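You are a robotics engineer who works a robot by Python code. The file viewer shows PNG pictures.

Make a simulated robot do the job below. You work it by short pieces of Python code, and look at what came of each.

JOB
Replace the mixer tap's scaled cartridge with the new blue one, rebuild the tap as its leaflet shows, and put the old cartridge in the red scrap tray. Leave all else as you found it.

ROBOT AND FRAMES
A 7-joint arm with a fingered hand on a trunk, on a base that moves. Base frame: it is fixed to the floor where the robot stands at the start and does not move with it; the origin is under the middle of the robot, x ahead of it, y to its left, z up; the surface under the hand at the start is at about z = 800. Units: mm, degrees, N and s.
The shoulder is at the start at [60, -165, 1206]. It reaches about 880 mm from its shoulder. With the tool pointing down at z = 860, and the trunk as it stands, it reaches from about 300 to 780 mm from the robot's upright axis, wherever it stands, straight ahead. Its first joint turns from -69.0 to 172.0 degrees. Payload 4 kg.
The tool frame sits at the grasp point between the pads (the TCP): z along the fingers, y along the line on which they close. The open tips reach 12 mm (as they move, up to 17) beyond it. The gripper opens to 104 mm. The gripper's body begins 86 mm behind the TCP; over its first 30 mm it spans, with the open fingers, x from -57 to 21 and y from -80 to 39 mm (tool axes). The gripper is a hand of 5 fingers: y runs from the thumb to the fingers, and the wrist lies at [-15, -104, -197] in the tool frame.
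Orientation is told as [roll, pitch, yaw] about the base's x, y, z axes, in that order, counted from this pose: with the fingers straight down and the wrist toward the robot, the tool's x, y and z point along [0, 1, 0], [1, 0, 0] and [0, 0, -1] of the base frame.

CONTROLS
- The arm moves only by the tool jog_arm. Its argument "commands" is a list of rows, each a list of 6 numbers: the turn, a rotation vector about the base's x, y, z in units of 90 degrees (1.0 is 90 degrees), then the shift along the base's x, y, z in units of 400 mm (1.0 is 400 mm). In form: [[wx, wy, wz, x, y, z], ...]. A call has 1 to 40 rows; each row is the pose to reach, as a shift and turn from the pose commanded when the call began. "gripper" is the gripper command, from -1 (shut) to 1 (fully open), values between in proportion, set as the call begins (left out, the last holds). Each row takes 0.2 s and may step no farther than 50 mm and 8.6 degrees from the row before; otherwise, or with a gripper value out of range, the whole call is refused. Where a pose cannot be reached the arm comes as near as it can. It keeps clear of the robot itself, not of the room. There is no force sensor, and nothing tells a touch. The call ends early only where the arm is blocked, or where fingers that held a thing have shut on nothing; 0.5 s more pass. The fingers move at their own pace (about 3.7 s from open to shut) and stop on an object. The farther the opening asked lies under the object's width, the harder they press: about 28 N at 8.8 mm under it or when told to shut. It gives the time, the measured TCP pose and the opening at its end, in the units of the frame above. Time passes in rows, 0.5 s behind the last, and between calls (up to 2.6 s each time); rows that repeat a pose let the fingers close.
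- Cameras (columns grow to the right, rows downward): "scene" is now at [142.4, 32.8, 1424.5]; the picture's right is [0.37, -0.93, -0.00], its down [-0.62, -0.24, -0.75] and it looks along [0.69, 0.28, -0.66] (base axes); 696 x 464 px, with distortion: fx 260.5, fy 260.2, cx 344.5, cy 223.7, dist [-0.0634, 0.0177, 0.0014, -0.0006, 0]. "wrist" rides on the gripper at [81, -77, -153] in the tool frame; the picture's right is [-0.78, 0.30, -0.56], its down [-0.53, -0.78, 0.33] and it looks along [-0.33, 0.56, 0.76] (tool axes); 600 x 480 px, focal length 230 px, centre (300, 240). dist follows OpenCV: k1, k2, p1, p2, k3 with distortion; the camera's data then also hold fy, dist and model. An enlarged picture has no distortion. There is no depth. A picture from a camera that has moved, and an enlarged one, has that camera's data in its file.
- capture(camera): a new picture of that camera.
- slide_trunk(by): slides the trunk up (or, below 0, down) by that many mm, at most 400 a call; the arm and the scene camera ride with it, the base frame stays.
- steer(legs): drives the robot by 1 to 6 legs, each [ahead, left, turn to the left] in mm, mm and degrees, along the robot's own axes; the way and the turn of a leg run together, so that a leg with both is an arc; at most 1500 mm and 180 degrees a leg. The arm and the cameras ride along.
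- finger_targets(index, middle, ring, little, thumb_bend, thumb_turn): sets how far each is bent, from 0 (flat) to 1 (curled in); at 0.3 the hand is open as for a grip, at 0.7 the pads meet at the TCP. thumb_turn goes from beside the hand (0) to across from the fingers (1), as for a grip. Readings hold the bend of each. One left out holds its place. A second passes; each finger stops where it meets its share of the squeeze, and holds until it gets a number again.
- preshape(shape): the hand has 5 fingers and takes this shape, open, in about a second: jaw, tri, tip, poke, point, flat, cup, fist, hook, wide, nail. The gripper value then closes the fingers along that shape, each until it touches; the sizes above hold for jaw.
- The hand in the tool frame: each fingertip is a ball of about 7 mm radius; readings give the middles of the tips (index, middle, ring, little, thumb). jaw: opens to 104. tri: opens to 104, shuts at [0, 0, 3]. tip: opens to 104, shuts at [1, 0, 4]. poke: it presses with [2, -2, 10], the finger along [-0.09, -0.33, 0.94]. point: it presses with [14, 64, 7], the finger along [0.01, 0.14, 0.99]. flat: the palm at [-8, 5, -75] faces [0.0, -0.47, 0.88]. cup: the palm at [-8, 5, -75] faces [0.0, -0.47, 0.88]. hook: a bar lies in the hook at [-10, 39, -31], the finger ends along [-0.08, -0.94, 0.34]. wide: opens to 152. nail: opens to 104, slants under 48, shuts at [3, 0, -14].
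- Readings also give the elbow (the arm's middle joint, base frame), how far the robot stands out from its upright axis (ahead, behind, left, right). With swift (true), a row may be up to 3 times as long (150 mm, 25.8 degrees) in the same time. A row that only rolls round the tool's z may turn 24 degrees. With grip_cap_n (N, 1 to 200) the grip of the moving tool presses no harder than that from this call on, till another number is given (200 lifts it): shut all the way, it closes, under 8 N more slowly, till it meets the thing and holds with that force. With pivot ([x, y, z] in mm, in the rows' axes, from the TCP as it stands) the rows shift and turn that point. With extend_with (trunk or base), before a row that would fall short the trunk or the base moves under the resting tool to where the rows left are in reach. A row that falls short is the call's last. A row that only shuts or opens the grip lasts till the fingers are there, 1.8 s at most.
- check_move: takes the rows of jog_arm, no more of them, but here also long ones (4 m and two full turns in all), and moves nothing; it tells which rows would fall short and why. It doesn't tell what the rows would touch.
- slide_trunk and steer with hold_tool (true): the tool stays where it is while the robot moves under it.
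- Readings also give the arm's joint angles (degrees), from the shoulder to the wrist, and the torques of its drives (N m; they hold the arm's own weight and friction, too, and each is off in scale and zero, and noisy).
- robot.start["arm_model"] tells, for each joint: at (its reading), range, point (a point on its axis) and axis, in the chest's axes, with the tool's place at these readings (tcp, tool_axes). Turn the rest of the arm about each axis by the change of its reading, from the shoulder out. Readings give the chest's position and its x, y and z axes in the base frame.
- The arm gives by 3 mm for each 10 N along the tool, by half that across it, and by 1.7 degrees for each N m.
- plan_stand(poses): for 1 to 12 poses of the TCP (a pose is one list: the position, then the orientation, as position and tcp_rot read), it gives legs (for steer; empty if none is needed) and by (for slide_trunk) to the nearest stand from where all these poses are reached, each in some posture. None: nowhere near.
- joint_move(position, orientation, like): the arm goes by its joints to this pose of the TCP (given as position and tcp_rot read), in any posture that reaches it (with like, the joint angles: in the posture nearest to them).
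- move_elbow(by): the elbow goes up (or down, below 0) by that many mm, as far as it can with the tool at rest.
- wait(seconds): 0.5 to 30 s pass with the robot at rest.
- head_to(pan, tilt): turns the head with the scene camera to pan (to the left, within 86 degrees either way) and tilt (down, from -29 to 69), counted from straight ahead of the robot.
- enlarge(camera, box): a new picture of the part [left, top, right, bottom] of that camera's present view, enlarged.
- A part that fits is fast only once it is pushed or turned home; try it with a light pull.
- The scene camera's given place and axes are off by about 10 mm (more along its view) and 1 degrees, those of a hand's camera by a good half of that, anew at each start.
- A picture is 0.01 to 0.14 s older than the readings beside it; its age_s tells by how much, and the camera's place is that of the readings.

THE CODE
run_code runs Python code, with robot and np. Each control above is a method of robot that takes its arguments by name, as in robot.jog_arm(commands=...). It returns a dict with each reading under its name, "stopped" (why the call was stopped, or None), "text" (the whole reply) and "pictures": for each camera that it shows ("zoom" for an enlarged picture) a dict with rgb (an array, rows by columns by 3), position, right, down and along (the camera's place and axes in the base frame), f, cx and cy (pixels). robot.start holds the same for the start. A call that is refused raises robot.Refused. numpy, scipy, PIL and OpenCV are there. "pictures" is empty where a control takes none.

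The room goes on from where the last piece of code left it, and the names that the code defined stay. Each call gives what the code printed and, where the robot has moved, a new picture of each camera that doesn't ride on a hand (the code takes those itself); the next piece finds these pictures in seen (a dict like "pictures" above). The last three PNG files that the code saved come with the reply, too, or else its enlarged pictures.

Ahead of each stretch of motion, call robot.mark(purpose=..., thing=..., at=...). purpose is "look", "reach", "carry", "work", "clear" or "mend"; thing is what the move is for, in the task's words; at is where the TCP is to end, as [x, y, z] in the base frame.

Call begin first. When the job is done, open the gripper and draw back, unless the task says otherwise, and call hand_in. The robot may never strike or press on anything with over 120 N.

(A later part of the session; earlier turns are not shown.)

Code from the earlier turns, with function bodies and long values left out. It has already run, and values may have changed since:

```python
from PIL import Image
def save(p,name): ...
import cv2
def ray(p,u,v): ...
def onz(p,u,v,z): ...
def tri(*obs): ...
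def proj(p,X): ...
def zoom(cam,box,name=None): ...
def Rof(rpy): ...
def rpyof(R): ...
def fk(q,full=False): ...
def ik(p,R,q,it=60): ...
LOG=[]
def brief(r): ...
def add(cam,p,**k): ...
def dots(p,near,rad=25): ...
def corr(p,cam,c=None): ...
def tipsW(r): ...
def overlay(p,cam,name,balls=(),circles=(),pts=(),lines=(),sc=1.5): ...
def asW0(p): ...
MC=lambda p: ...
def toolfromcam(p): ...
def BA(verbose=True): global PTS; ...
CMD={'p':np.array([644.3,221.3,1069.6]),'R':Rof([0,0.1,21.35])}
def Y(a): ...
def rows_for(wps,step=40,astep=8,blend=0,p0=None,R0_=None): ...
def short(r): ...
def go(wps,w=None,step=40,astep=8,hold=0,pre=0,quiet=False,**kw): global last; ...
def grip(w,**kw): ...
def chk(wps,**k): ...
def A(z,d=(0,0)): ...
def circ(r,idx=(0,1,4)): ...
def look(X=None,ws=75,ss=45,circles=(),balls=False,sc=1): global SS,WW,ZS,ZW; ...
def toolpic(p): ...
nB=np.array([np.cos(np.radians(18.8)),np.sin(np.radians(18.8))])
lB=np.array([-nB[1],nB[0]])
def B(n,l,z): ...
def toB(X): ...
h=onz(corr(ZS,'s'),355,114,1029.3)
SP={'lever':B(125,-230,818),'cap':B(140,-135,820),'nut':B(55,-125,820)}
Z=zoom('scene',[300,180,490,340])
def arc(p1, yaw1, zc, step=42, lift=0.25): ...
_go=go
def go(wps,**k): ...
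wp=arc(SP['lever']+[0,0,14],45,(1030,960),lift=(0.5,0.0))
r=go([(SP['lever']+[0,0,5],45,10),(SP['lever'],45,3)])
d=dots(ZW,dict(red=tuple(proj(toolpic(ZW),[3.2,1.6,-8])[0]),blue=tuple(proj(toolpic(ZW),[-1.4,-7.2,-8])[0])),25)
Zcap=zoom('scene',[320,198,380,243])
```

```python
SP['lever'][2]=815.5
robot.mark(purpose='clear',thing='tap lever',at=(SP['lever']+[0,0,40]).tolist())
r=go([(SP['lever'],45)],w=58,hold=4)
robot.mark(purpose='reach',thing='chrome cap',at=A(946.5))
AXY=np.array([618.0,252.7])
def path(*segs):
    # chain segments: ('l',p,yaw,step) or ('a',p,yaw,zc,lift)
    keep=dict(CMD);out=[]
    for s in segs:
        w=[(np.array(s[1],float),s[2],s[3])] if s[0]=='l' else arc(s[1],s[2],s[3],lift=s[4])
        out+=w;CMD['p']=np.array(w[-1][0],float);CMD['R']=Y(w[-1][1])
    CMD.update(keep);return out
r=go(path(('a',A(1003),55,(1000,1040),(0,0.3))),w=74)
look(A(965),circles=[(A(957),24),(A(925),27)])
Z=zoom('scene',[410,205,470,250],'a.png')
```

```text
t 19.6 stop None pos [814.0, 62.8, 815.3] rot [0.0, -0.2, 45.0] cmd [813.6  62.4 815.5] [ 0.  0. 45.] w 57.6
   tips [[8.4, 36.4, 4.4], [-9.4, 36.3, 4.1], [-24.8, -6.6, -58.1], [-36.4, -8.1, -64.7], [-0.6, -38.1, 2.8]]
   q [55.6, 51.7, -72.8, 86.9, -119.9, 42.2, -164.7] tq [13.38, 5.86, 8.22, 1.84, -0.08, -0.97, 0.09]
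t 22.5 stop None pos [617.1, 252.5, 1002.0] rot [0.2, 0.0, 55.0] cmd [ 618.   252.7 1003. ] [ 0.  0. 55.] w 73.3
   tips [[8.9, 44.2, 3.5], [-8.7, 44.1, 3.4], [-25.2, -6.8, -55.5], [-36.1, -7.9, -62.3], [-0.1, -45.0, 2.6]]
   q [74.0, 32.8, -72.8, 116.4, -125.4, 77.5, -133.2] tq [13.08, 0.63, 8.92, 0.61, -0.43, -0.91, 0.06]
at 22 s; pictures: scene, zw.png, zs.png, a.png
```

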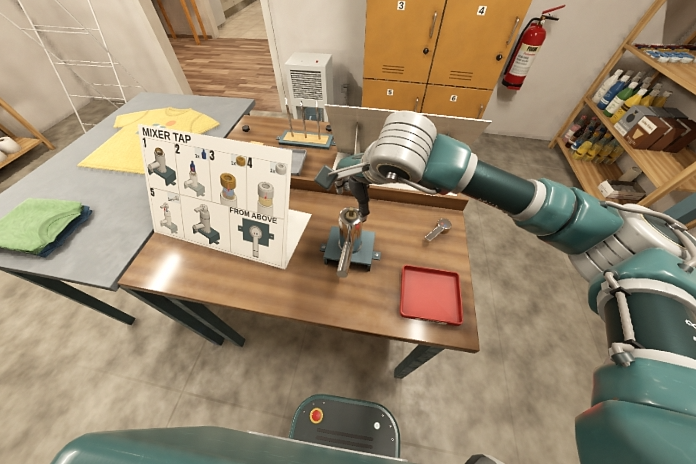

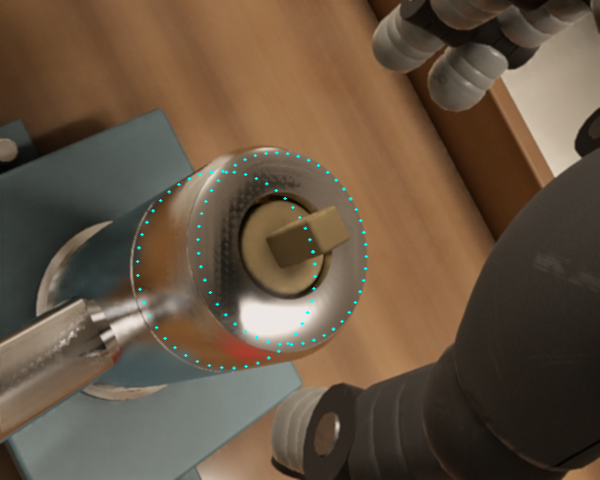

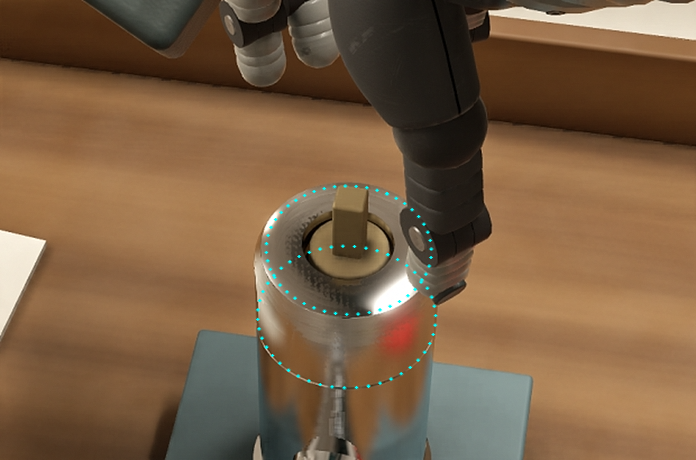

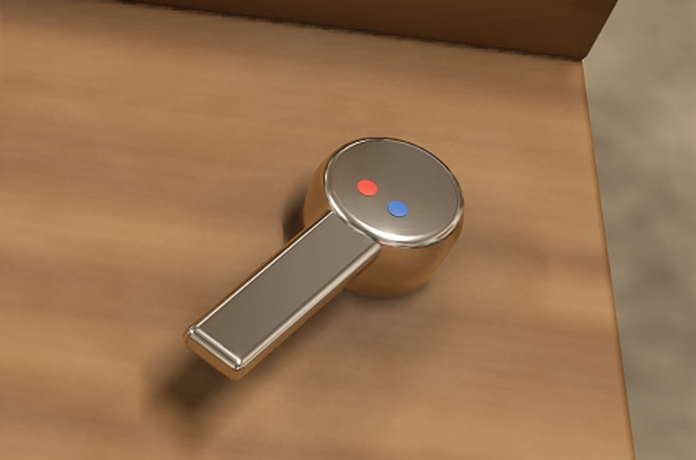

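```python
print(tri((corr(ZW,'w'),329,229),(corr(ZS,'s'),350,196)));ZWcap0,ZScap0=ZW,ZS
go([(A(960),55,25),(A(947),55,13)])
r=grip(0,hold=1);circ(r);look(A(950));rC=r;ZWC,ZSC=ZW,ZS;save(ZW,'a.png');print(toolfromcam(WW)[0])
robot.mark(purpose='work',thing='chrome cap',at=A(1012))
r=go([(A(955),55,4),(A(965),55,10)]);circ(r);look(A(960))
```

```text
(array([615.9, 252. , 982. ]), array([0.6, 0.6]))
t 23.4 stop None pos [617.3, 250.7, 946.3] rot [0.3, 0.0, 55.0] cmd [618.  252.7 947. ] [ 0.  0. 55.] w 73.3
   tips [[8.9, 44.2, 3.5], [-8.7, 44.1, 3.4], [-25.2, -6.8, -55.5], [-36.1, -7.9, -62.3], [-0.1, -45.0, 2.6]]
   q [68.4, 33.3, -76.7, 115.2, -132.5, 72.2, -132.7] tq [13.0, 0.81, 8.19, 1.62, -0.7, -0.78, 0.12]
t 25.5 stop None pos [617.7, 250.5, 946.6] rot [0.3, 0.0, 55.0] cmd [618.  252.7 947. ] [ 0.  0. 55.] w 43.4
   tips [[8.5, 32.9, 4.6], [-9.0, 32.6, 3.5], [-25.5, -7.5, -63.2], [-36.3, -6.8, -68.5], [-0.1, -29.2, 2.8]]
   q [68.4, 33.3, -76.7, 115.3, -132.4, 72.3, -132.7] tq [12.95, -0.89, 7.99, 1.71, -0.18, -0.85, 0.2]
   centre tool [0.3 2.4 3.6] R 31.6 world [618.8 252.6 943. ]
[617.1 251.4 946.1]
t 26.6 stop None pos [617.6, 252.0, 964.8] rot [0.2, 0.0, 55.0] cmd [618.  252.7 965. ] [ 0.  0. 55.] w 43.0
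   tips [[8.5, 32.9, 4.6], [-9.1, 31.7, 4.1], [-24.8, -4.6, -65.7], [-37.4, -6.4, -71.1], [-0.1, -29.2, 2.8]]
   q [70.4, 33.3, -75.5, 115.8, -130.0, 73.8, -132.9] tq [13.5, -0.34, 8.99, 1.0, -0.55, -0.71, 0.21]
   centre tool [1.8 2.2 3.8] R 31.4 world [617.4 254.8 961. ]
at 27 s; pictures: scene, a.png, zw.png, zs.png
```

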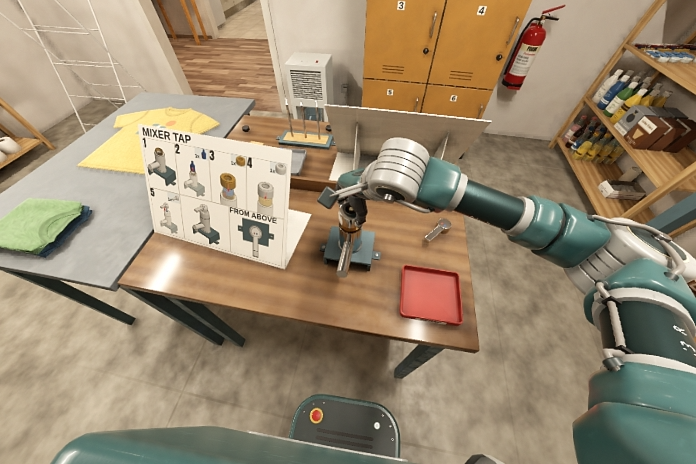

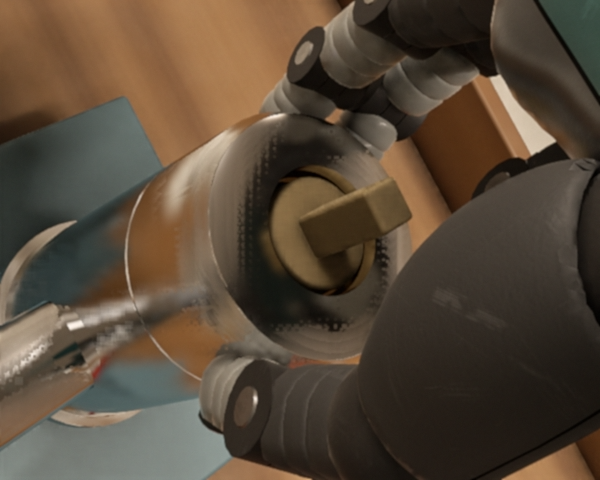

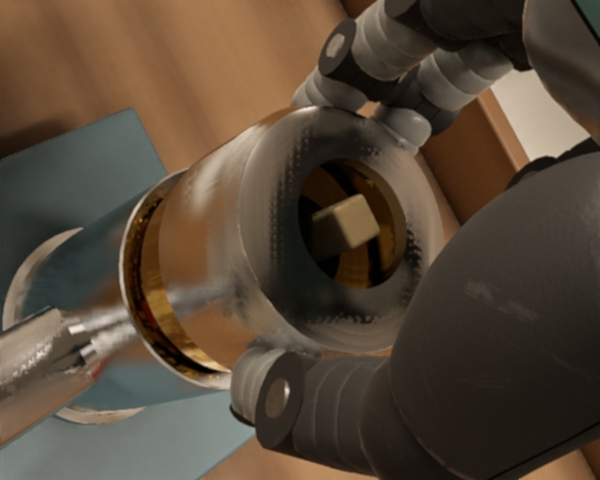

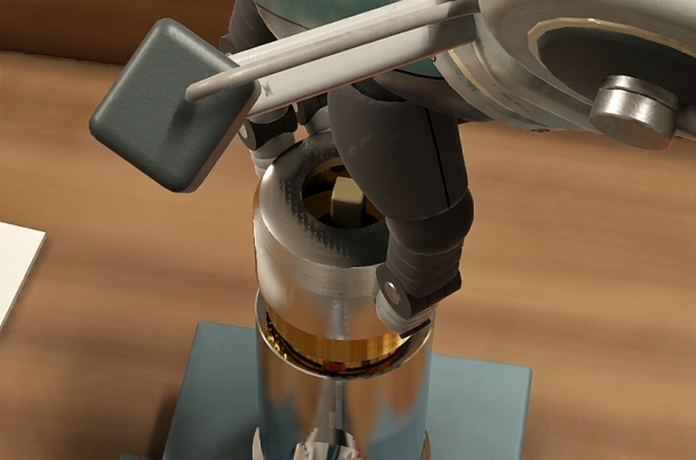

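```python
SP['cap']=B(140,-140,821.3)
robot.mark(purpose='carry',thing='chrome cap',at=SP['cap'].tolist())
wp=path(('l',A(1012),55,24),('a',SP['cap']+[0,0,10],45,(1050,980),(0.35,0)),('l',SP['cap'],45,4));chk(wp,astep=8.4)
r=go(wp);circ(r);look()
Znut=zoom('scene',[320,198,380,243]);overlay(Znut,'s','a.png',circles=[(A(952),23),(A(925),27)])
```

```text
every row is in reach
fingertips at the last pose, as now bent (base frame): [[813.0, 195.0, 817.0], [825.0, 182.0, 817.0], [811.0, 145.0, 887.0], [818.0, 135.0, 892.0], [776.0, 145.0, 818.0]]
t 29.9 stop None pos [796.0, 166.5, 822.3] rot [0.3, 0.1, 44.9] cmd [795.9 165.5 821.3] [ 0.  0. 45.] w 43.0
   tips [[8.5, 32.9, 4.6], [-9.1, 31.7, 4.1], [-24.8, -4.6, -65.7], [-37.4, -6.4, -71.1], [-0.1, -29.2, 2.8]]
   q [59.5, 39.2, -75.7, 84.5, -129.0, 48.2, -152.4] tq [14.13, 2.44, 8.17, 1.65, -0.2, -1.03, 0.16]
   centre tool [1.8 2.2 3.8] R 31.4 world [796.3 169.3 818.5]
at 30 s; pictures: scene, zw.png, zs.png, a.png
```

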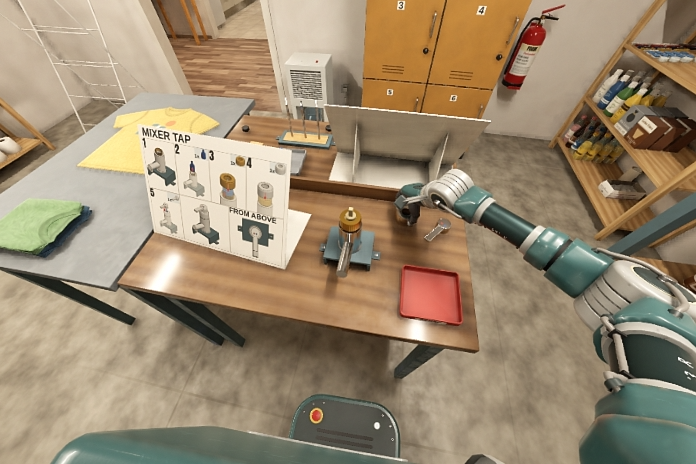

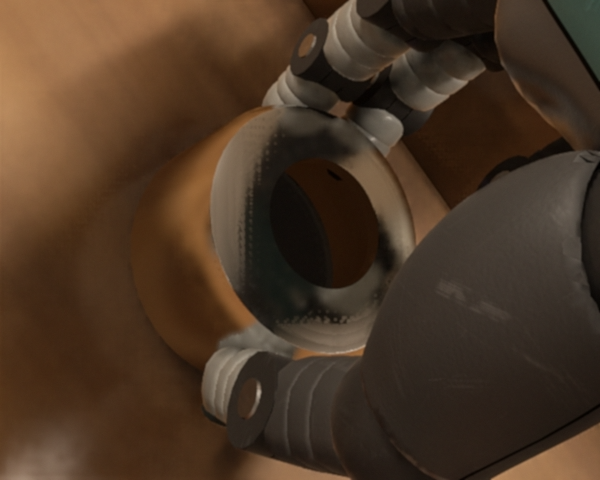

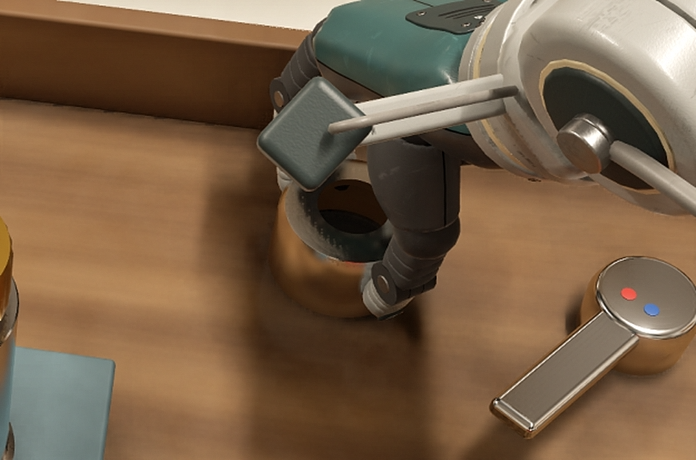

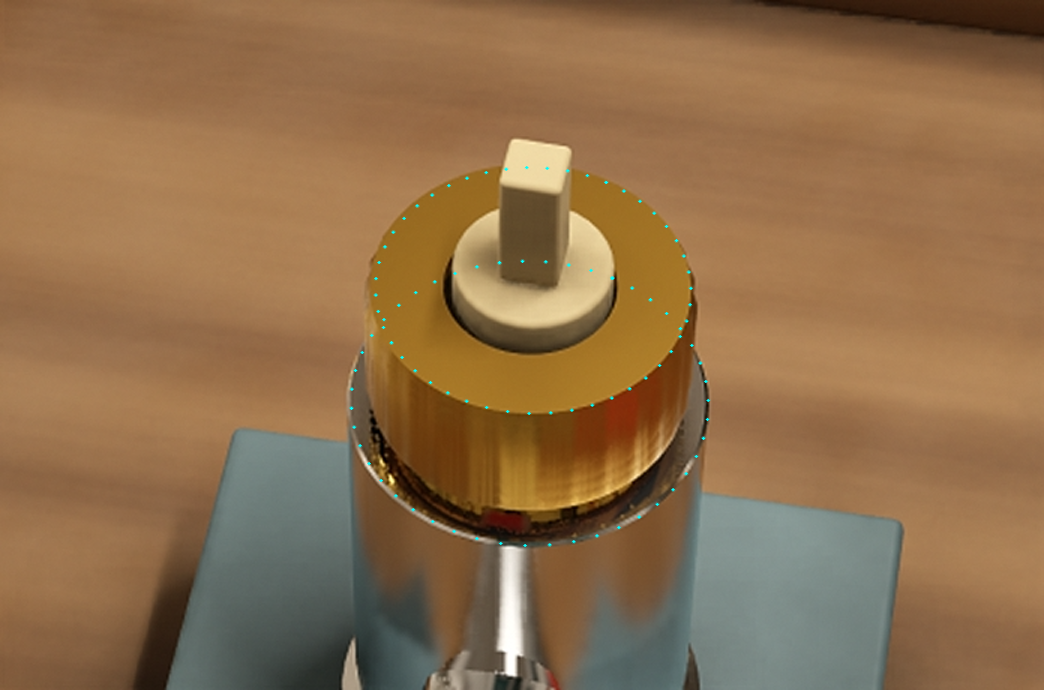

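```python
SP['cap'][2]=820
robot.mark(purpose='clear',thing='chrome cap',at=(SP['cap']+[0,0,40]).tolist())
r=go([(SP['cap'],45)],w=70,hold=3)
AXY=np.array([617.8,252.7])
wp=path(('a',A(1003),-25,(1000,1040),(0,0.3)),('l',A(960),-35,22),('l',A(945),-35,15));chk(wp,astep=8.4)
rows,_,_=rows_for(wp,astep=8.4)
if 'every row' in robot.check_move(commands=rows)['text']:
    robot.mark(purpose='reach',thing='brass nut',at=A(945))
    r=go(wp,w=66);look(A(950),circles=[(A(952),23)])
    Z=zoom('scene',[270,120,450,240],'a.png')
```

```text
t 31.2 stop None pos [795.3, 165.2, 820.2] rot [0.3, 0.2, 44.9] cmd [795.9 165.5 820. ] [ 0.  0. 45.] w 71.6
   tips [[8.7, 44.4, 3.4], [-9.0, 42.5, 4.3], [-25.3, -6.0, -59.2], [-35.9, -7.9, -64.6], [-0.3, -43.6, 2.8]]
   q [59.4, 39.1, -75.7, 84.4, -129.1, 48.0, -152.4] tq [14.66, 3.36, 8.23, 2.01, -0.15, -0.97, 0.06]
every row is in reach
fingertips at the last pose, as now bent (base frame): [[659.0, 235.0, 941.0], [648.0, 221.0, 941.0], [599.0, 236.0, 1004.0], [591.0, 228.0, 1009.0], [582.0, 278.0, 942.0]]
t 34.4 stop None pos [618.0, 252.9, 946.5] rot [0.2, 0.0, -34.8] cmd [617.8 252.7 945. ] [  0.   0. -35.] w 65.2
   tips [[8.2, 40.6, 4.1], [-7.7, 40.1, 4.2], [-24.8, -7.4, -54.9], [-36.3, -7.8, -62.2], [-0.1, -41.0, 3.8]]
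   q [89.1, 8.2, -100.0, 96.7, -113.9, 110.4, -37.0] tq [14.55, 0.1, 7.71, -0.39, -0.57, 0.62, 0.07]
at 34 s; pictures: scene, zw.png, zs.png, a.png
```

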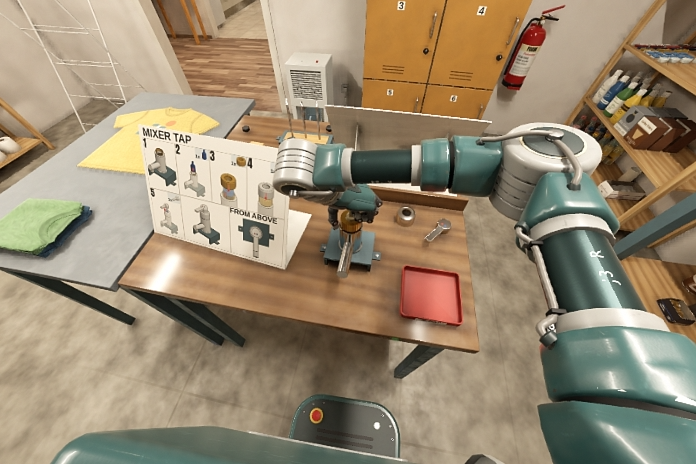

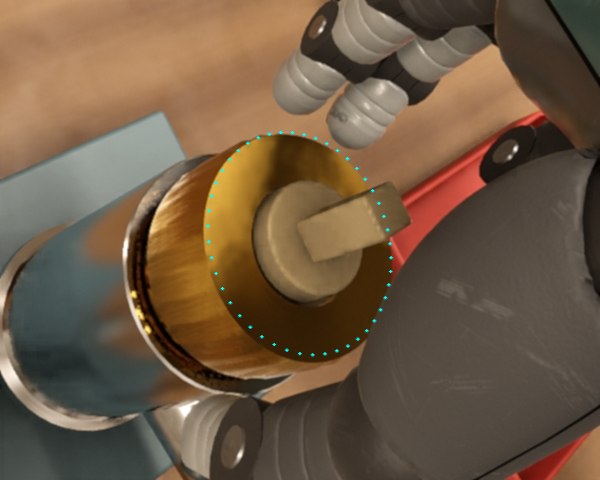

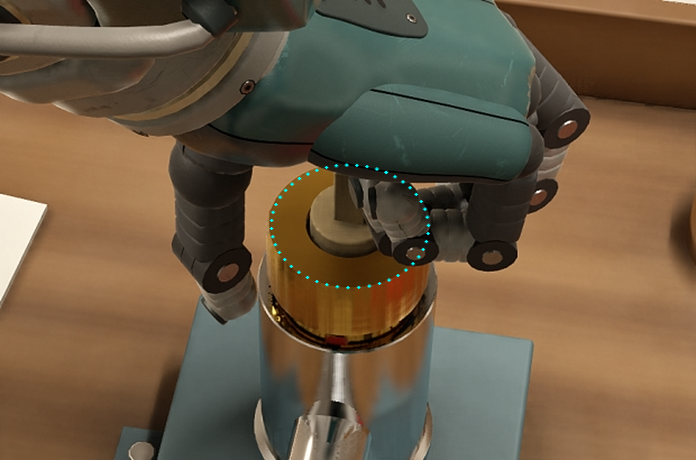

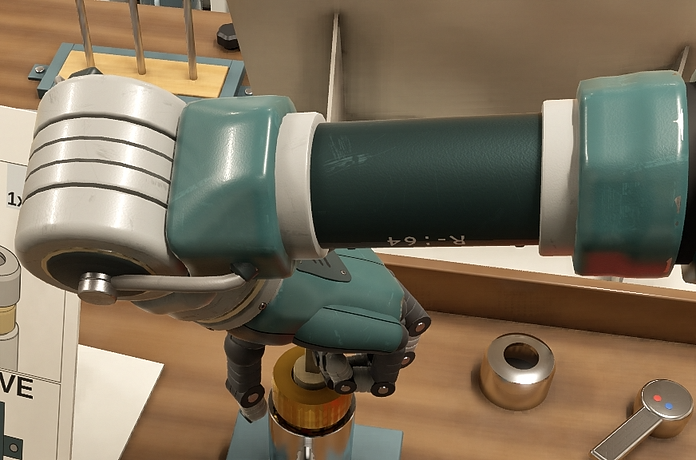

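```python
BOXW=[228,215,378,335]
def wz(name=None): return zoom('wrist',BOXW,name)
def montage(ims,name,cols=None,sc=1):
    ims=[i['rgb'] if isinstance(i,dict) else i for i in ims];cols=cols or len(ims)
    while len(ims)%cols: ims.append(np.zeros_like(ims[0]))
    M=np.vstack([np.hstack(ims[i:i+cols]) for i in range(0,len(ims),cols)])
    Image.fromarray(cv2.resize(M,None,fx=sc,fy=sc,interpolation=cv2.INTER_AREA)).save(name)
def roll(y1,n,dz=0,ease=0.5):
    y0=rpyof(CMD['R'])[2];u=np.arange(1,n+1)/n;u=(1-ease)*u+ease*(3*u*u-2*u**3)
    return [(CMD['p']+[0,0,dz*k],float(y0+(y1-y0)*k)) for k in u]
N0=wz()
robot.mark(purpose='work',thing='brass nut',at=A(945))
r=grip(0,hold=1);circ(r);N1=wz()
r=go(roll(80,10,ease=0.8),astep=23);circ(r);N2=wz()
montage([N1,N2],'a.png');look(A(950),circles=[(A(952),23)])
```

```text
t 36.5 stop None pos [617.8, 252.7, 946.9] rot [0.3, 0.1, -34.8] cmd [617.8 252.7 945. ] [  0.   0. -35.] w 35.3
   tips [[9.1, 25.1, 4.2], [-9.0, 25.7, 3.6], [-24.9, -6.9, -61.5], [-36.5, -6.7, -67.6], [-0.8, -29.4, 2.5]]
   q [89.1, 8.3, -99.9, 96.8, -113.9, 110.4, -37.0] tq [14.96, 0.51, 8.03, -0.72, -0.9, 0.51, 0.17]
   centre tool [-0.8 -1.2  3.4] R 28.2 world [616.3 252.7 943.5]
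t 39.1 stop None pos [620.3, 254.8, 945.0] rot [-0.1, -0.8, 80.2] cmd [617.8 252.7 945. ] [ 0.  0. 80.] w 34.6
   tips [[9.0, 27.7, 4.8], [-7.6, 26.1, 3.6], [-25.9, -3.5, -65.2], [-37.2, -5.0, -70.0], [0.1, -29.3, 2.9]]
   q [105.8, 31.5, -120.6, 109.5, -102.2, 29.4, -152.7] tq [12.92, -0.51, 6.25, 0.31, 0.77, 0.01, 0.1]
   centre tool [ 3.4 -0.6  3.8] R 28.9 world [616.9 254.8 941.2]
at 39 s; pictures: scene, a.png, zw.png, zs.png
```

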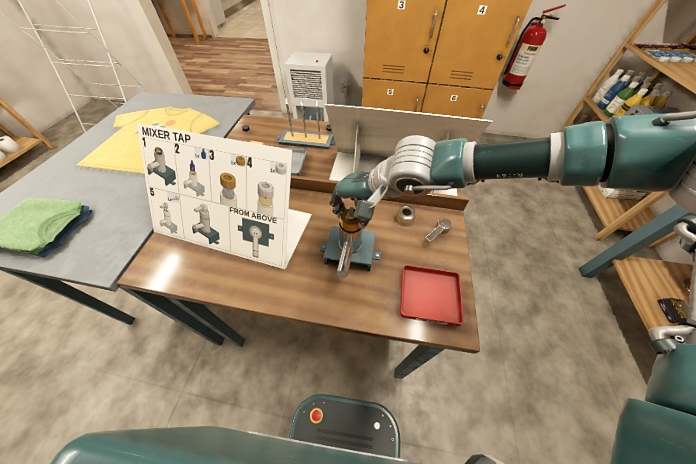

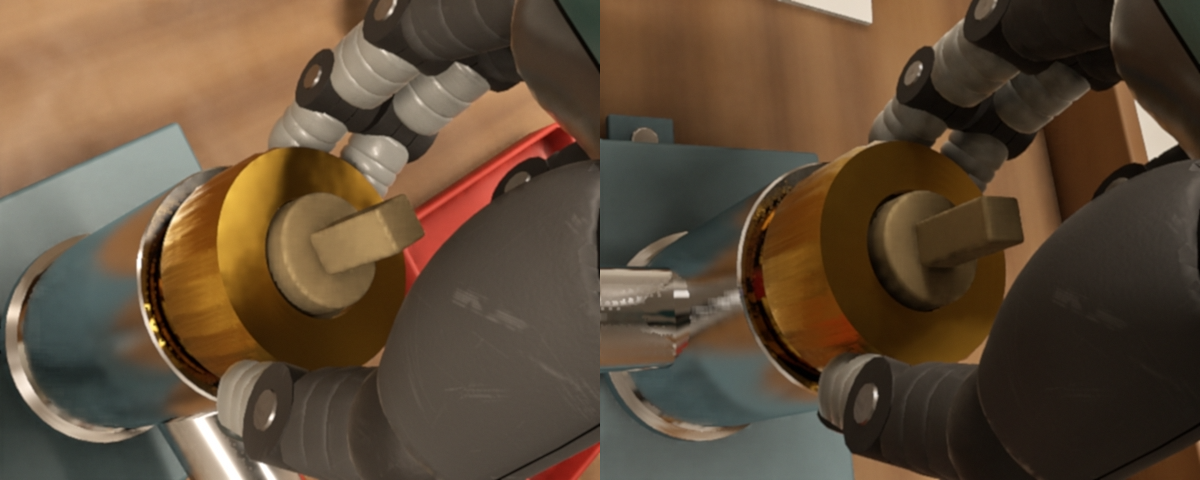

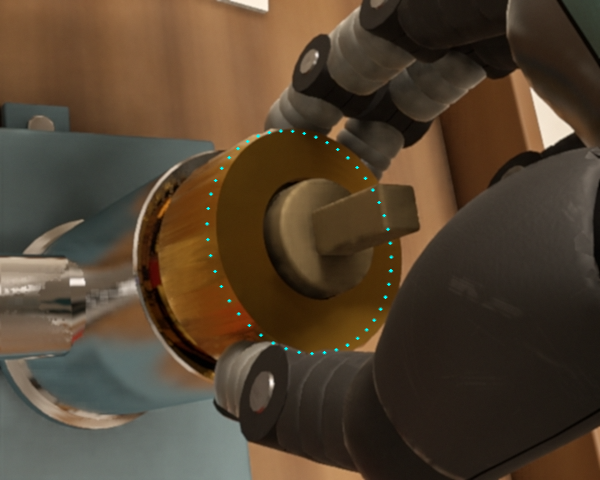

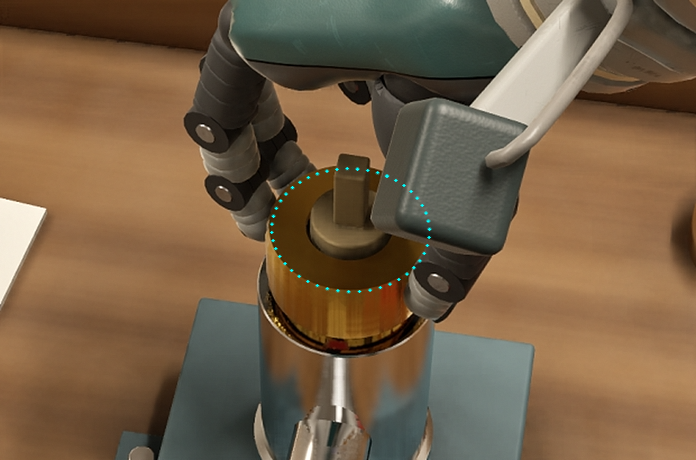

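```python
BOXS=[320,198,380,243]
def sz(name=None): return zoom('scene',BOXS,name)
def crop(p,b=(205,80,500,400),sc=2): return cv2.resize(p['rgb'][b[1]:b[3],b[0]:b[2]],None,fx=sc,fy=sc,interpolation=cv2.INTER_CUBIC)
NS=[Znut,sz()];montage([crop(p) for p in NS],'a.png');print(toolfromcam(WW)[0],rpyof(toolfromcam(WW)[1]),last['elbow'],last['chest position'])
```

```text
[621.2 254.4 947. ] [-0.2 -0.6 80. ] [611.6, -145.1, 1275.9] [173.4, 32.5, 1206.3]
at 39 s; pictures: a.png
```

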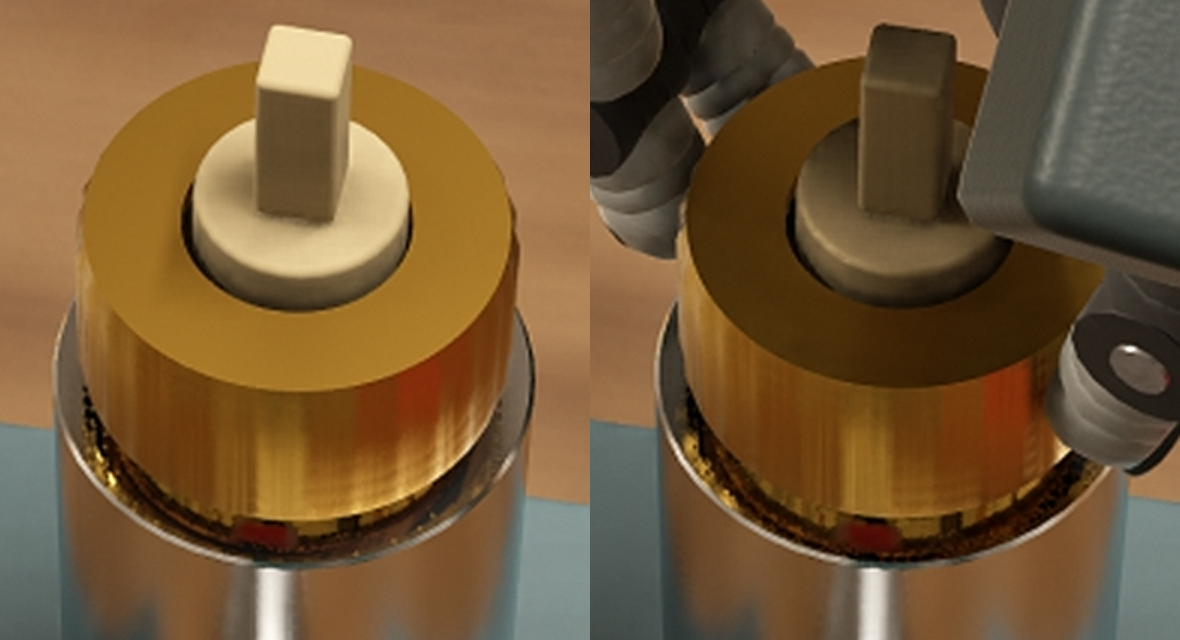

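```python
nst=1
def unscrew():
    global nst
    z0=944.5+0.66*nst
    go(roll(-35,7,dz=z0-CMD['p'][2],ease=0.6),astep=23.5,w=58,pre=2,quiet=True)
    grip(0,quiet=True);print('closed',last['width'],last['position'],last['time_s']);circ(last)
    r=go(roll(85,8,dz=2.6,ease=0.6),astep=23.5);circ(r);nst+=1;NS.append(sz())
unscrew();montage([crop(p) for p in NS[-2:]],'a.png');wz('b.png');
```

```text
closed 36.8 [617.2, 253.6, 944.4] 43.6
   centre tool [-0.1 -1.4  3.5] R 28.6 world [616.  254.3 940.9]
t 45.7 stop None pos [620.5, 256.6, 946.0] rot [-0.4, -0.5, 85.3] cmd [617.8 252.7 947.8] [ 0.  0. 85.] w 34.4
   tips [[9.4, 27.2, 3.7], [-8.9, 25.6, 5.0], [-25.5, -5.3, -65.8], [-36.6, -5.2, -69.6], [-2.2, -28.8, 2.9]]
   q [108.1, 30.3, -123.5, 108.1, -93.0, 25.9, -164.2] tq [15.01, -0.33, 8.92, 0.59, 1.39, -0.7, 0.2]
   centre tool [ 2.6 -0.6  3.9] R 28.6 world [617.9 256.3 942.1]
at 46 s; pictures: scene, a.png, b.png
```

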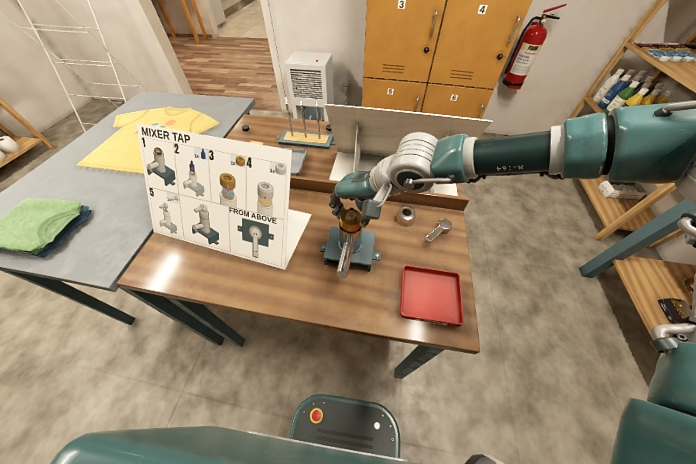

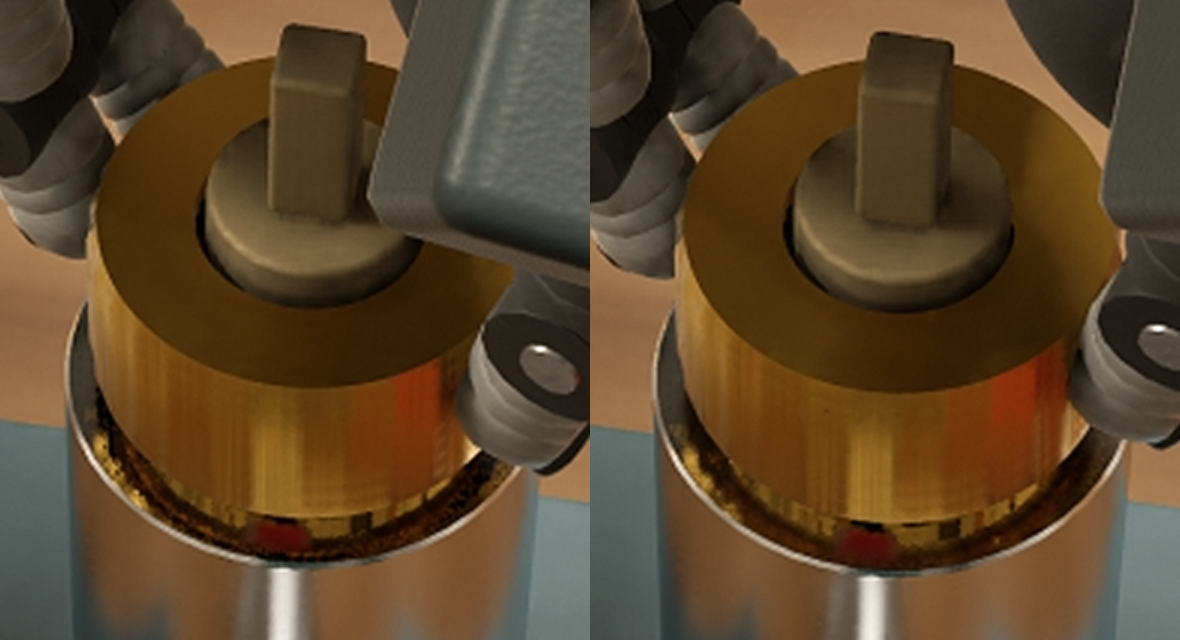

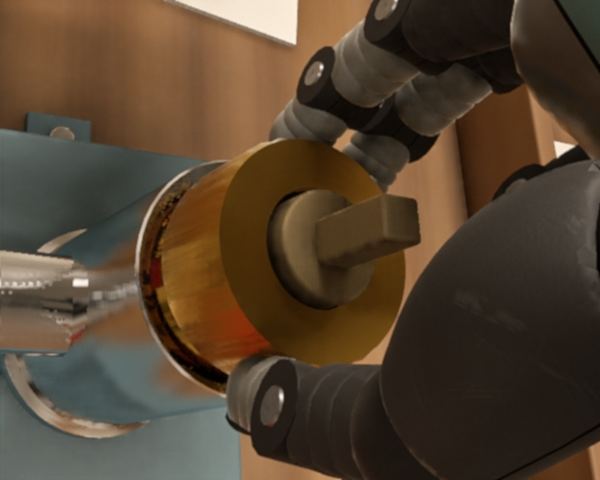

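```python
for l in LOG[-6:]:print(l['time_s'],l['position'],l['tcp_rot'],l['width'],l['joint torques'],l['bend'],l['fingertips'][0],l['fingertips'][1],l['fingertips'][4])
def align(p,ref=None):
    ref=Znut if ref is None else ref
    g=lambda q:cv2.Sobel(cv2.GaussianBlur(q['rgb'][...,0].astype(np.float32)-q['rgb'][...,2],(0,0),1),cv2.CV_32F,1,0)**2+cv2.Sobel(cv2.GaussianBlur(q['rgb'][...,0].astype(np.float32)-q['rgb'][...,2],(0,0),1),cv2.CV_32F,0,1)**2
    a,b=np.sqrt(g(ref)),np.sqrt(g(p));tot=0
    for x0,y0,x1,y1 in[(135,270,215,340),(540,330,625,420)]:
        tot=tot+cv2.matchTemplate(b[y0-20:y1+20,x0-20:x1+20],a[y0:y1,x0:x1],cv2.TM_CCOEFF_NORMED)
    t=cv2.resize(tot,None,fx=10,fy=10,interpolation=cv2.INTER_CUBIC);j,i=np.unravel_index(t.argmax(),t.shape);d=(np.array([i,j])+.5)/10-.5-20
    return dict(rgb=cv2.warpAffine(p['rgb'],np.float32([[1,0,-d[0]],[0,1,-d[1]]]),p['rgb'].shape[1::-1],flags=cv2.INTER_CUBIC),d=d)
def strips(L,name='a.png',w=(305,395),sc=3):
    al=[align(p) for p in L];print([a['d'] for a in al])
    ims=[crop(a,(w[0],150,w[1],380),sc) for a in al]
    for im in ims:
        for y in range(0,im.shape[0],20):im[y,:8]=(0,255,0)
    montage(ims,name)
strips(NS,sc=4)
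```

```text
34.4 [618.0, 252.9, 946.5] [0.2, 0.0, -34.8] 65.2 [14.55, 0.1, 7.71, -0.39, -0.57, 0.62, 0.07] [0.45, 0.44, 0.95, 0.96, 0.45, 0.99] [8.2, 40.6, 4.1] [-7.7, 40.1, 4.2] [-0.1, -41.0, 3.8]
36.5 [617.8, 252.7, 946.9] [0.3, 0.1, -34.8] 35.3 [14.96, 0.51, 8.03, -0.72, -0.9, 0.51, 0.17] [0.56, 0.56, 1.0, 1.0, 0.55, 1.0] [9.1, 25.1, 4.2] [-9.0, 25.7, 3.6] [-0.8, -29.4, 2.5]
39.1 [620.3, 254.8, 945.0] [-0.1, -0.8, 80.2] 34.6 [12.92, -0.51, 6.25, 0.31, 0.77, 0.01, 0.1] [0.55, 0.55, 1.0, 1.0, 0.55, 1.0] [9.0, 27.7, 4.8] [-7.6, 26.1, 3.6] [0.1, -29.3, 2.9]
42.1 [618.1, 253.1, 946.0] [0.1, -0.3, -35.0] 58.1 [14.34, 0.0, 7.16, -1.42, -0.4, 0.69, 0.02] [0.48, 0.47, 0.95, 0.96, 0.48, 1.0] [8.8, 35.9, 4.2] [-7.8, 37.0, 4.8] [-0.2, -37.2, 3.3]
43.6 [617.2, 253.6, 944.4] [0.0, -0.2, -34.8] 36.8 [14.36, 1.06, 8.35, -1.45, -0.94, 0.56, 0.16] [0.55, 0.57, 0.98, 0.99, 0.55, 1.0] [9.0, 25.7, 4.4] [-10.3, 25.3, 3.2] [0.6, -30.0, 3.0]
45.7 [620.5, 256.6, 946.0] [-0.4, -0.5, 85.3] 34.4 [15.01, -0.33, 8.92, 0.59, 1.39, -0.7, 0.2] [0.55, 0.55, 1.0, 1.0, 0.58, 1.0] [9.4, 27.2, 3.7] [-8.9, 25.6, 5.0] [-2.2, -28.8, 2.9]
[array([-0.1,  0.1]), array([ 5.4, -0.6]), array([4.6, 1.8])]
at 46 s; pictures: a.png
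```

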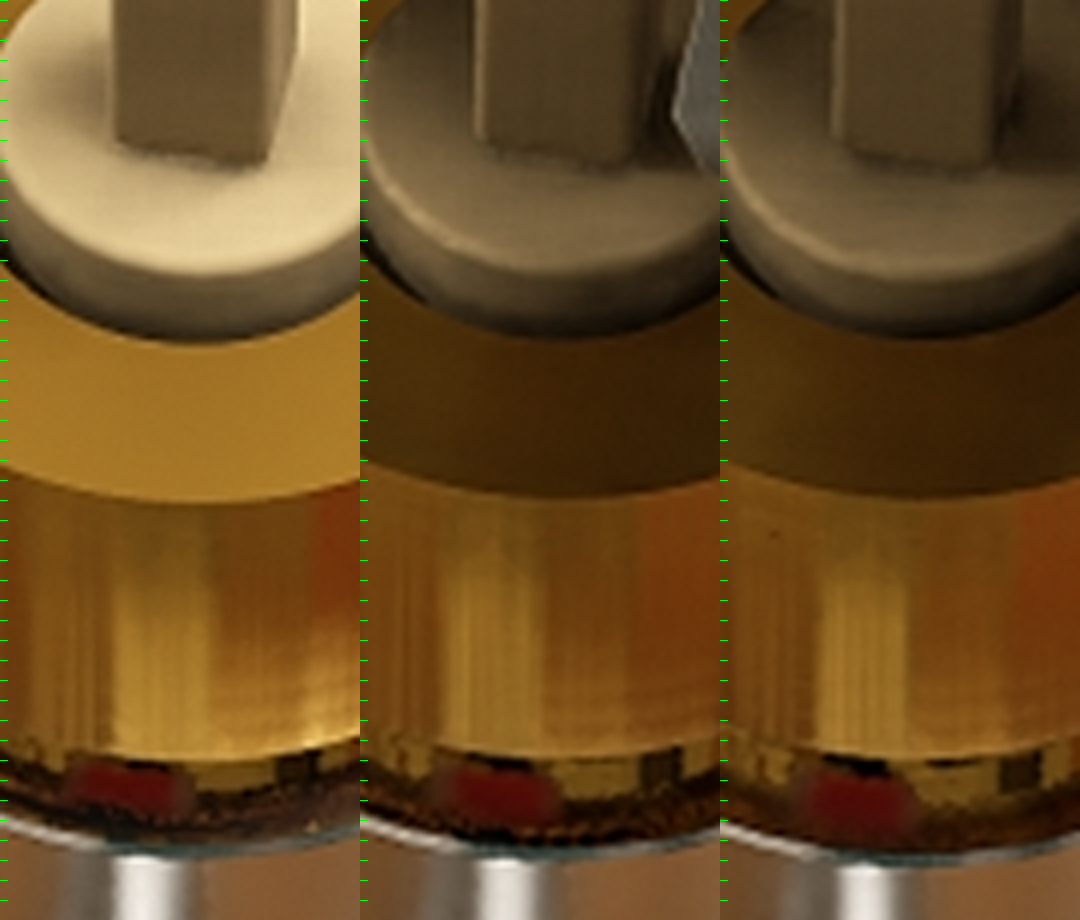

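```python
def unscrew():
    global nst
    z0=944.5+0.5*nst
    go(roll(-35,7,dz=z0-CMD['p'][2],ease=0.6),astep=23.5,w=56,pre=1,quiet=True)
    r=go(roll(85,8,dz=2.6,ease=0.6),astep=23.5,w=0,pre=1);circ(r);nst+=1;NS.append(sz())
unscrew();strips(NS,sc=3);wz('b.png');
```

```text
t 51.6 stop None pos [620.6, 253.5, 946.4] rot [-0.1, -0.6, 85.1] cmd [617.8 252.7 948.1] [ 0.  0. 85.] w 35.3
   tips [[8.8, 27.7, 4.0], [-9.6, 27.1, 4.7], [-24.6, -4.8, -64.9], [-36.2, -5.6, -70.6], [0.6, -26.8, 3.0]]
   q [109.1, 29.8, -124.8, 108.1, -91.9, 24.8, -164.4] tq [14.96, -1.98, 9.38, -0.71, 0.88, -1.28, 0.24]
   centre tool [0.5 1.1 3.9] R 27.9 world [620.2 254.7 942.5]
[array([-0.1,  0.1]), array([ 5.4, -0.6]), array([4.6, 1.8]), array([3.6, 0.8])]
at 52 s; pictures: scene, a.png, b.png
```

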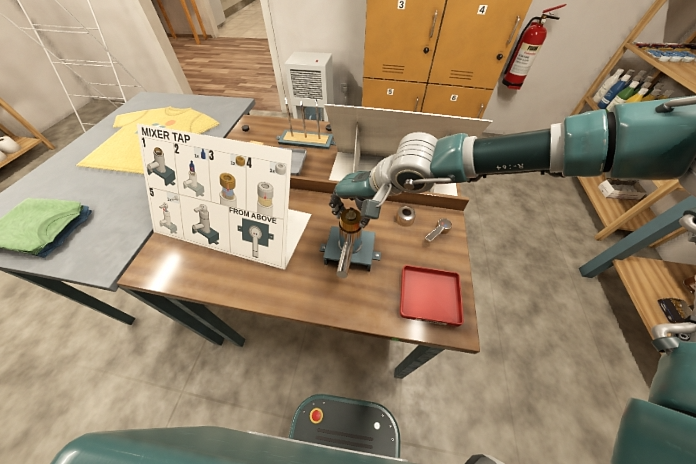

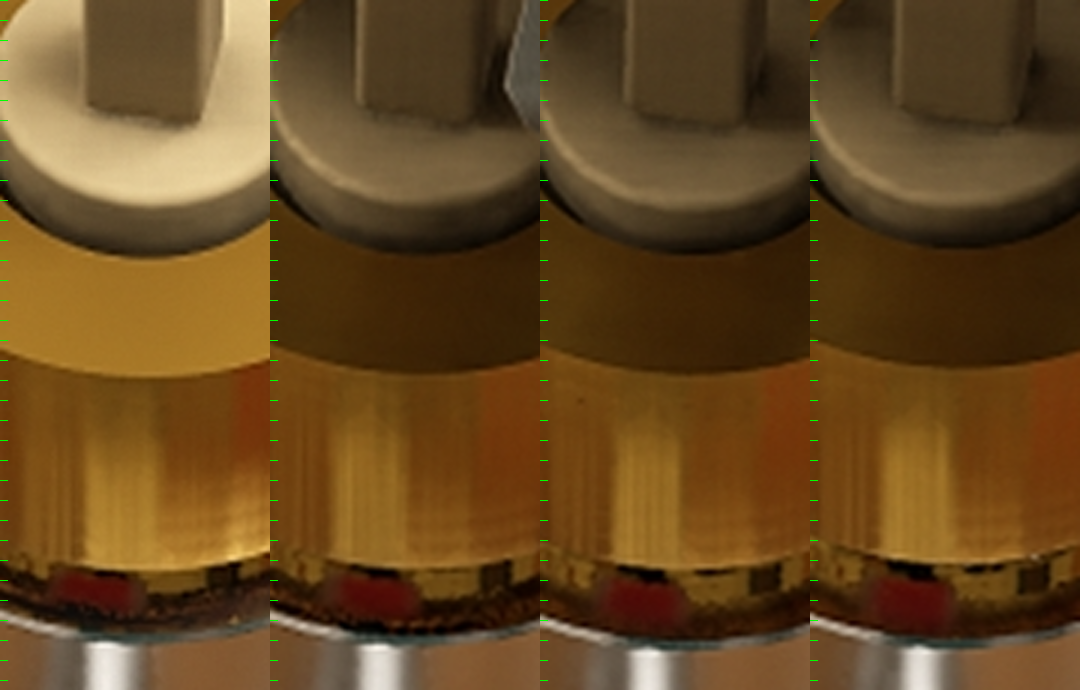

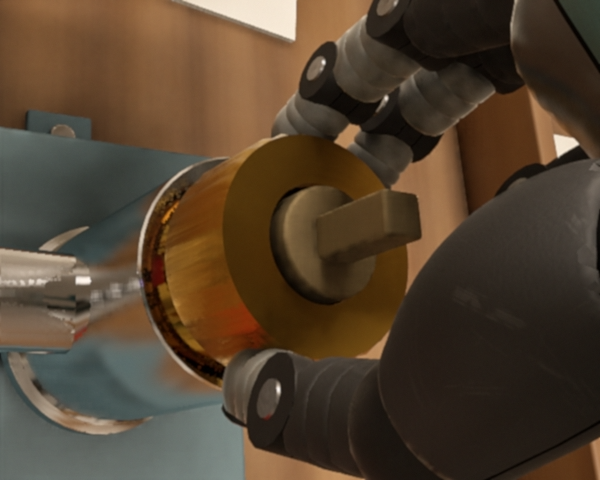

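```python
from scipy.ndimage import gaussian_filter1d as gf
def nuth(p):
    a=align(p)['rgb'].astype(float)[:,346:360].mean(1)
    up=lambda v:np.interp(np.arange(0,len(v),.1),np.arange(len(v)),v)
    red=gf(up(a[:,0]),10,order=1);top=(np.abs(red[2420:2900]).argmax()+2420)/10
    s=gf(up(a[:,2]/(a[:,0]+5)),8);rim=(s[3500:3750].argmax()+3500)/10
    return (rim-top)/2.9
H0=nuth(Znut);print([round(nuth(p)-H0,2) for p in NS])
for k in range(3):
    unscrew();h=[round(nuth(p)-H0,2) for p in NS[-2:]];print(nst,h)
    if not -0.1<h[1]-h[0]<1.0:break
strips(NS[-4:],sc=3);wz('b.png');
```

```text
[np.float64(0.0), np.float64(0.52), np.float64(1.03), np.float64(1.66)]
t 57.6 stop None pos [619.8, 253.5, 946.5] rot [-0.1, -0.4, 85.2] cmd [617.8 252.7 948.6] [ 0.  0. 85.] w 36.2
   tips [[8.8, 28.8, 3.4], [-9.9, 26.7, 3.8], [-25.1, -4.1, -65.9], [-37.5, -5.0, -71.3], [-0.1, -27.5, 2.0]]
   q [109.0, 29.7, -124.7, 107.9, -91.2, 24.9, -165.0] tq [14.71, -0.4, 8.97, -0.97, 0.52, -0.95, 0.09]
   centre tool [2.5 0.9 3.1] R 28.6 world [617.4 254.7 943.4]
4 [np.float64(1.66), np.float64(2.21)]
t 63.8 stop None pos [620.3, 254.7, 947.5] rot [-0.3, -0.5, 85.6] cmd [617.8 252.7 949.1] [ 0.  0. 85.] w 35.5
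   tips [[9.0, 26.0, 4.4], [-9.8, 25.5, 4.5], [-24.5, -3.7, -65.3], [-36.8, -5.9, -69.8], [-0.1, -28.5, 3.0]]
   q [110.2, 29.1, -126.2, 107.9, -89.9, 23.6, -165.8] tq [14.86, 0.19, 9.71, -0.37, 0.77, -0.68, 0.22]
   centre tool [ 0.3 -0.6  4. ] R 27.9 world [620.  254.2 943.5]
5 [np.float64(2.21), np.float64(2.66)]
t 69.9 stop None pos [618.7, 254.3, 947.8] rot [-0.3, -0.2, 85.3] cmd [617.8 252.7 949.6] [ 0.  0. 85.] w 35.3
   tips [[8.9, 28.2, 3.8], [-9.5, 26.9, 4.0], [-25.1, -4.8, -65.3], [-37.2, -6.0, -69.9], [0.0, -27.3, 3.5]]
   q [110.2, 29.0, -126.2, 108.0, -90.7, 23.9, -164.7] tq [15.28, 1.17, 9.14, -1.18, 0.14, -0.92, 0.08]
   centre tool [1.6 0.9 3.8] R 28.3 world [617.2 255.3 944. ]
6 [np.float64(2.66), np.float64(3.07)]
[array([3.6, 0.8]), array([ 4.4, -0.6]), array([5.4, 0.4]), array([4.8, 2.4])]
at 70 s; pictures: scene, a.png, b.png
```

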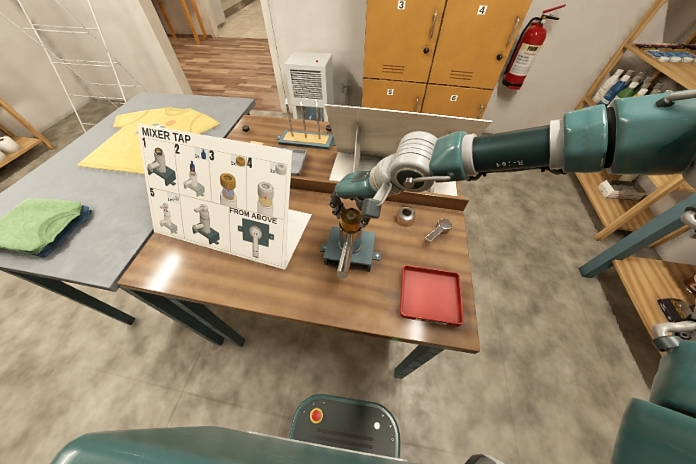

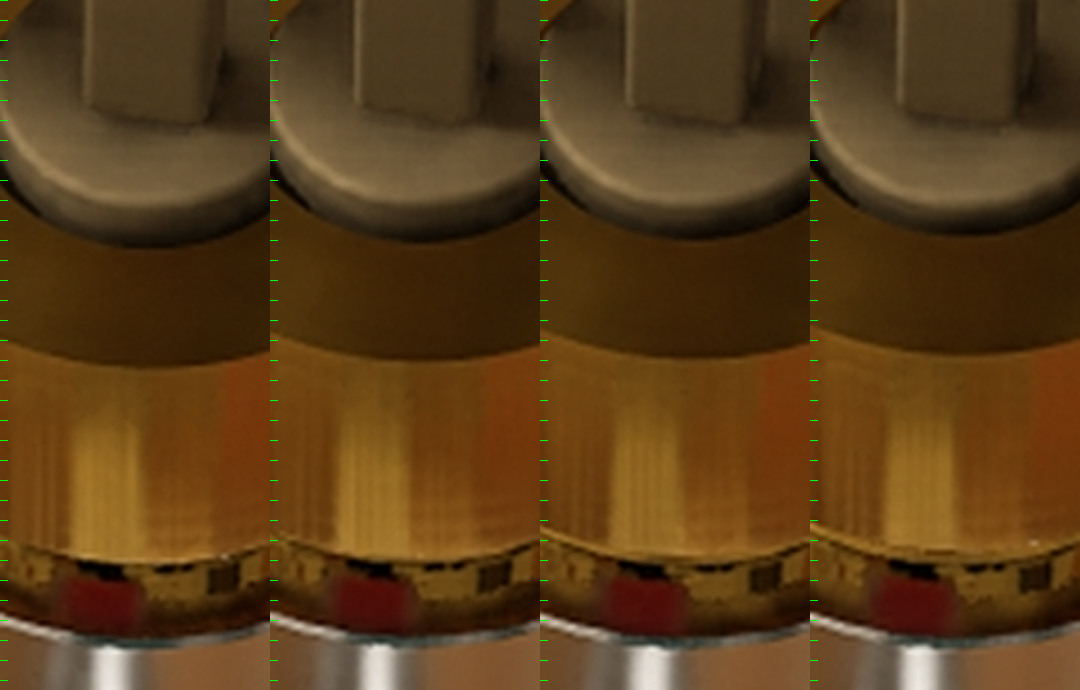

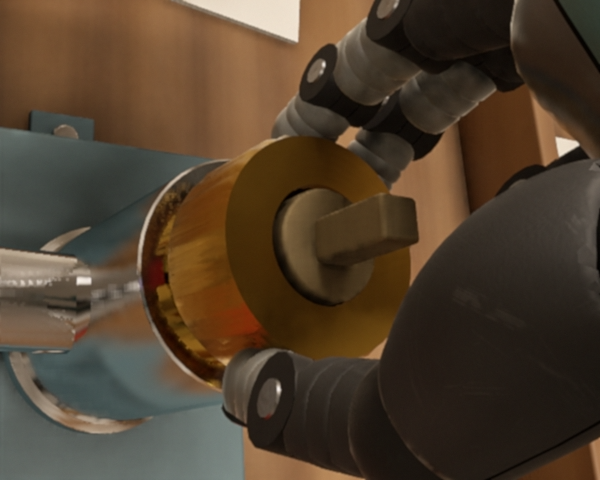

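```python
for k in range(6):
    unscrew();h=[round(float(nuth(p)-H0),2) for p in NS[-2:]];print(nst,h)
    if not 0.2<h[1]-h[0]<0.9:break
strips(NS[-4:],sc=3);wz('b.png');
```

```text
t 75.9 stop None pos [619.1, 254.5, 948.6] rot [-0.4, -0.6, 85.4] cmd [617.8 252.7 950.1] [ 0.  0. 85.] w 35.7
   tips [[9.1, 26.6, 3.8], [-8.4, 26.7, 4.7], [-25.0, -3.5, -65.3], [-37.7, -4.5, -69.5], [-0.4, -28.3, 3.2]]
   q [109.6, 29.4, -125.5, 108.1, -91.5, 24.1, -164.6] tq [14.9, -0.01, 9.0, -0.28, 0.92, -0.7, 0.19]
   centre tool [ 0.2 -0.1  3.9] R 28.2 world [618.9 254.4 944.7]
7 [3.07, 3.48]
t 82.1 stop None pos [620.7, 254.4, 948.0] rot [-0.1, -0.4, 85.5] cmd [617.8 252.7 950.6] [ 0.  0. 85.] w 36.8
   tips [[7.5, 27.4, 3.6], [-9.5, 27.0, 4.4], [-25.5, -4.2, -66.4], [-36.9, -5.7, -70.2], [-0.6, -27.3, 2.8]]
   q [110.0, 29.3, -125.7, 107.8, -89.7, 24.2, -166.1] tq [14.11, -0.51, 9.04, 0.17, 0.87, -0.96, 0.18]
   centre tool [-0.4  0.6  3.6] R 27.9 world [621.1 255.  944.4]
8 [3.48, 4.1]
t 88.1 stop None pos [620.1, 253.5, 946.8] rot [-0.2, -0.3, 85.3] cmd [617.8 252.7 951.1] [ 0.  0. 85.] w 34.5
   tips [[9.9, 27.9, 4.1], [-9.6, 27.6, 4.3], [-24.9, -3.7, -66.2], [-36.9, -5.2, -71.3], [-0.9, -28.5, 3.0]]
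   q [110.1, 29.2, -125.7, 108.2, -91.1, 24.4, -164.4] tq [15.79, -0.93, 9.49, -0.12, 0.92, -1.09, 0.16]
   centre tool [0.6 0.5 3.8] R 29.0 world [619.6 254.  943. ]
9 [4.1, 4.66]
t 94.2 stop None pos [618.9, 252.8, 953.0] rot [0.2, -0.3, 85.1] cmd [617.8 252.7 951.6] [ 0.  0. 85.] w 34.7
   tips [[10.0, 27.1, 4.2], [-7.7, 26.8, 4.1], [-26.0, -5.1, -65.4], [-37.1, -5.3, -70.5], [-0.2, -28.4, 2.7]]
   q [110.4, 29.2, -125.5, 107.8, -88.8, 24.6, -166.1] tq [13.63, -1.44, 8.62, -2.2, 0.19, -1.02, 0.04]
   centre tool [ 1.6 -0.   3.7] R 28.4 world [617.3 252.9 949.3]
10 [4.66, 4.28]
[array([4.4, 3.1]), array([3.4, 0.6]), array([3.6, 1.4]), array([ 1.2, -3.8])]
at 94 s; pictures: scene, a.png, b.png
```

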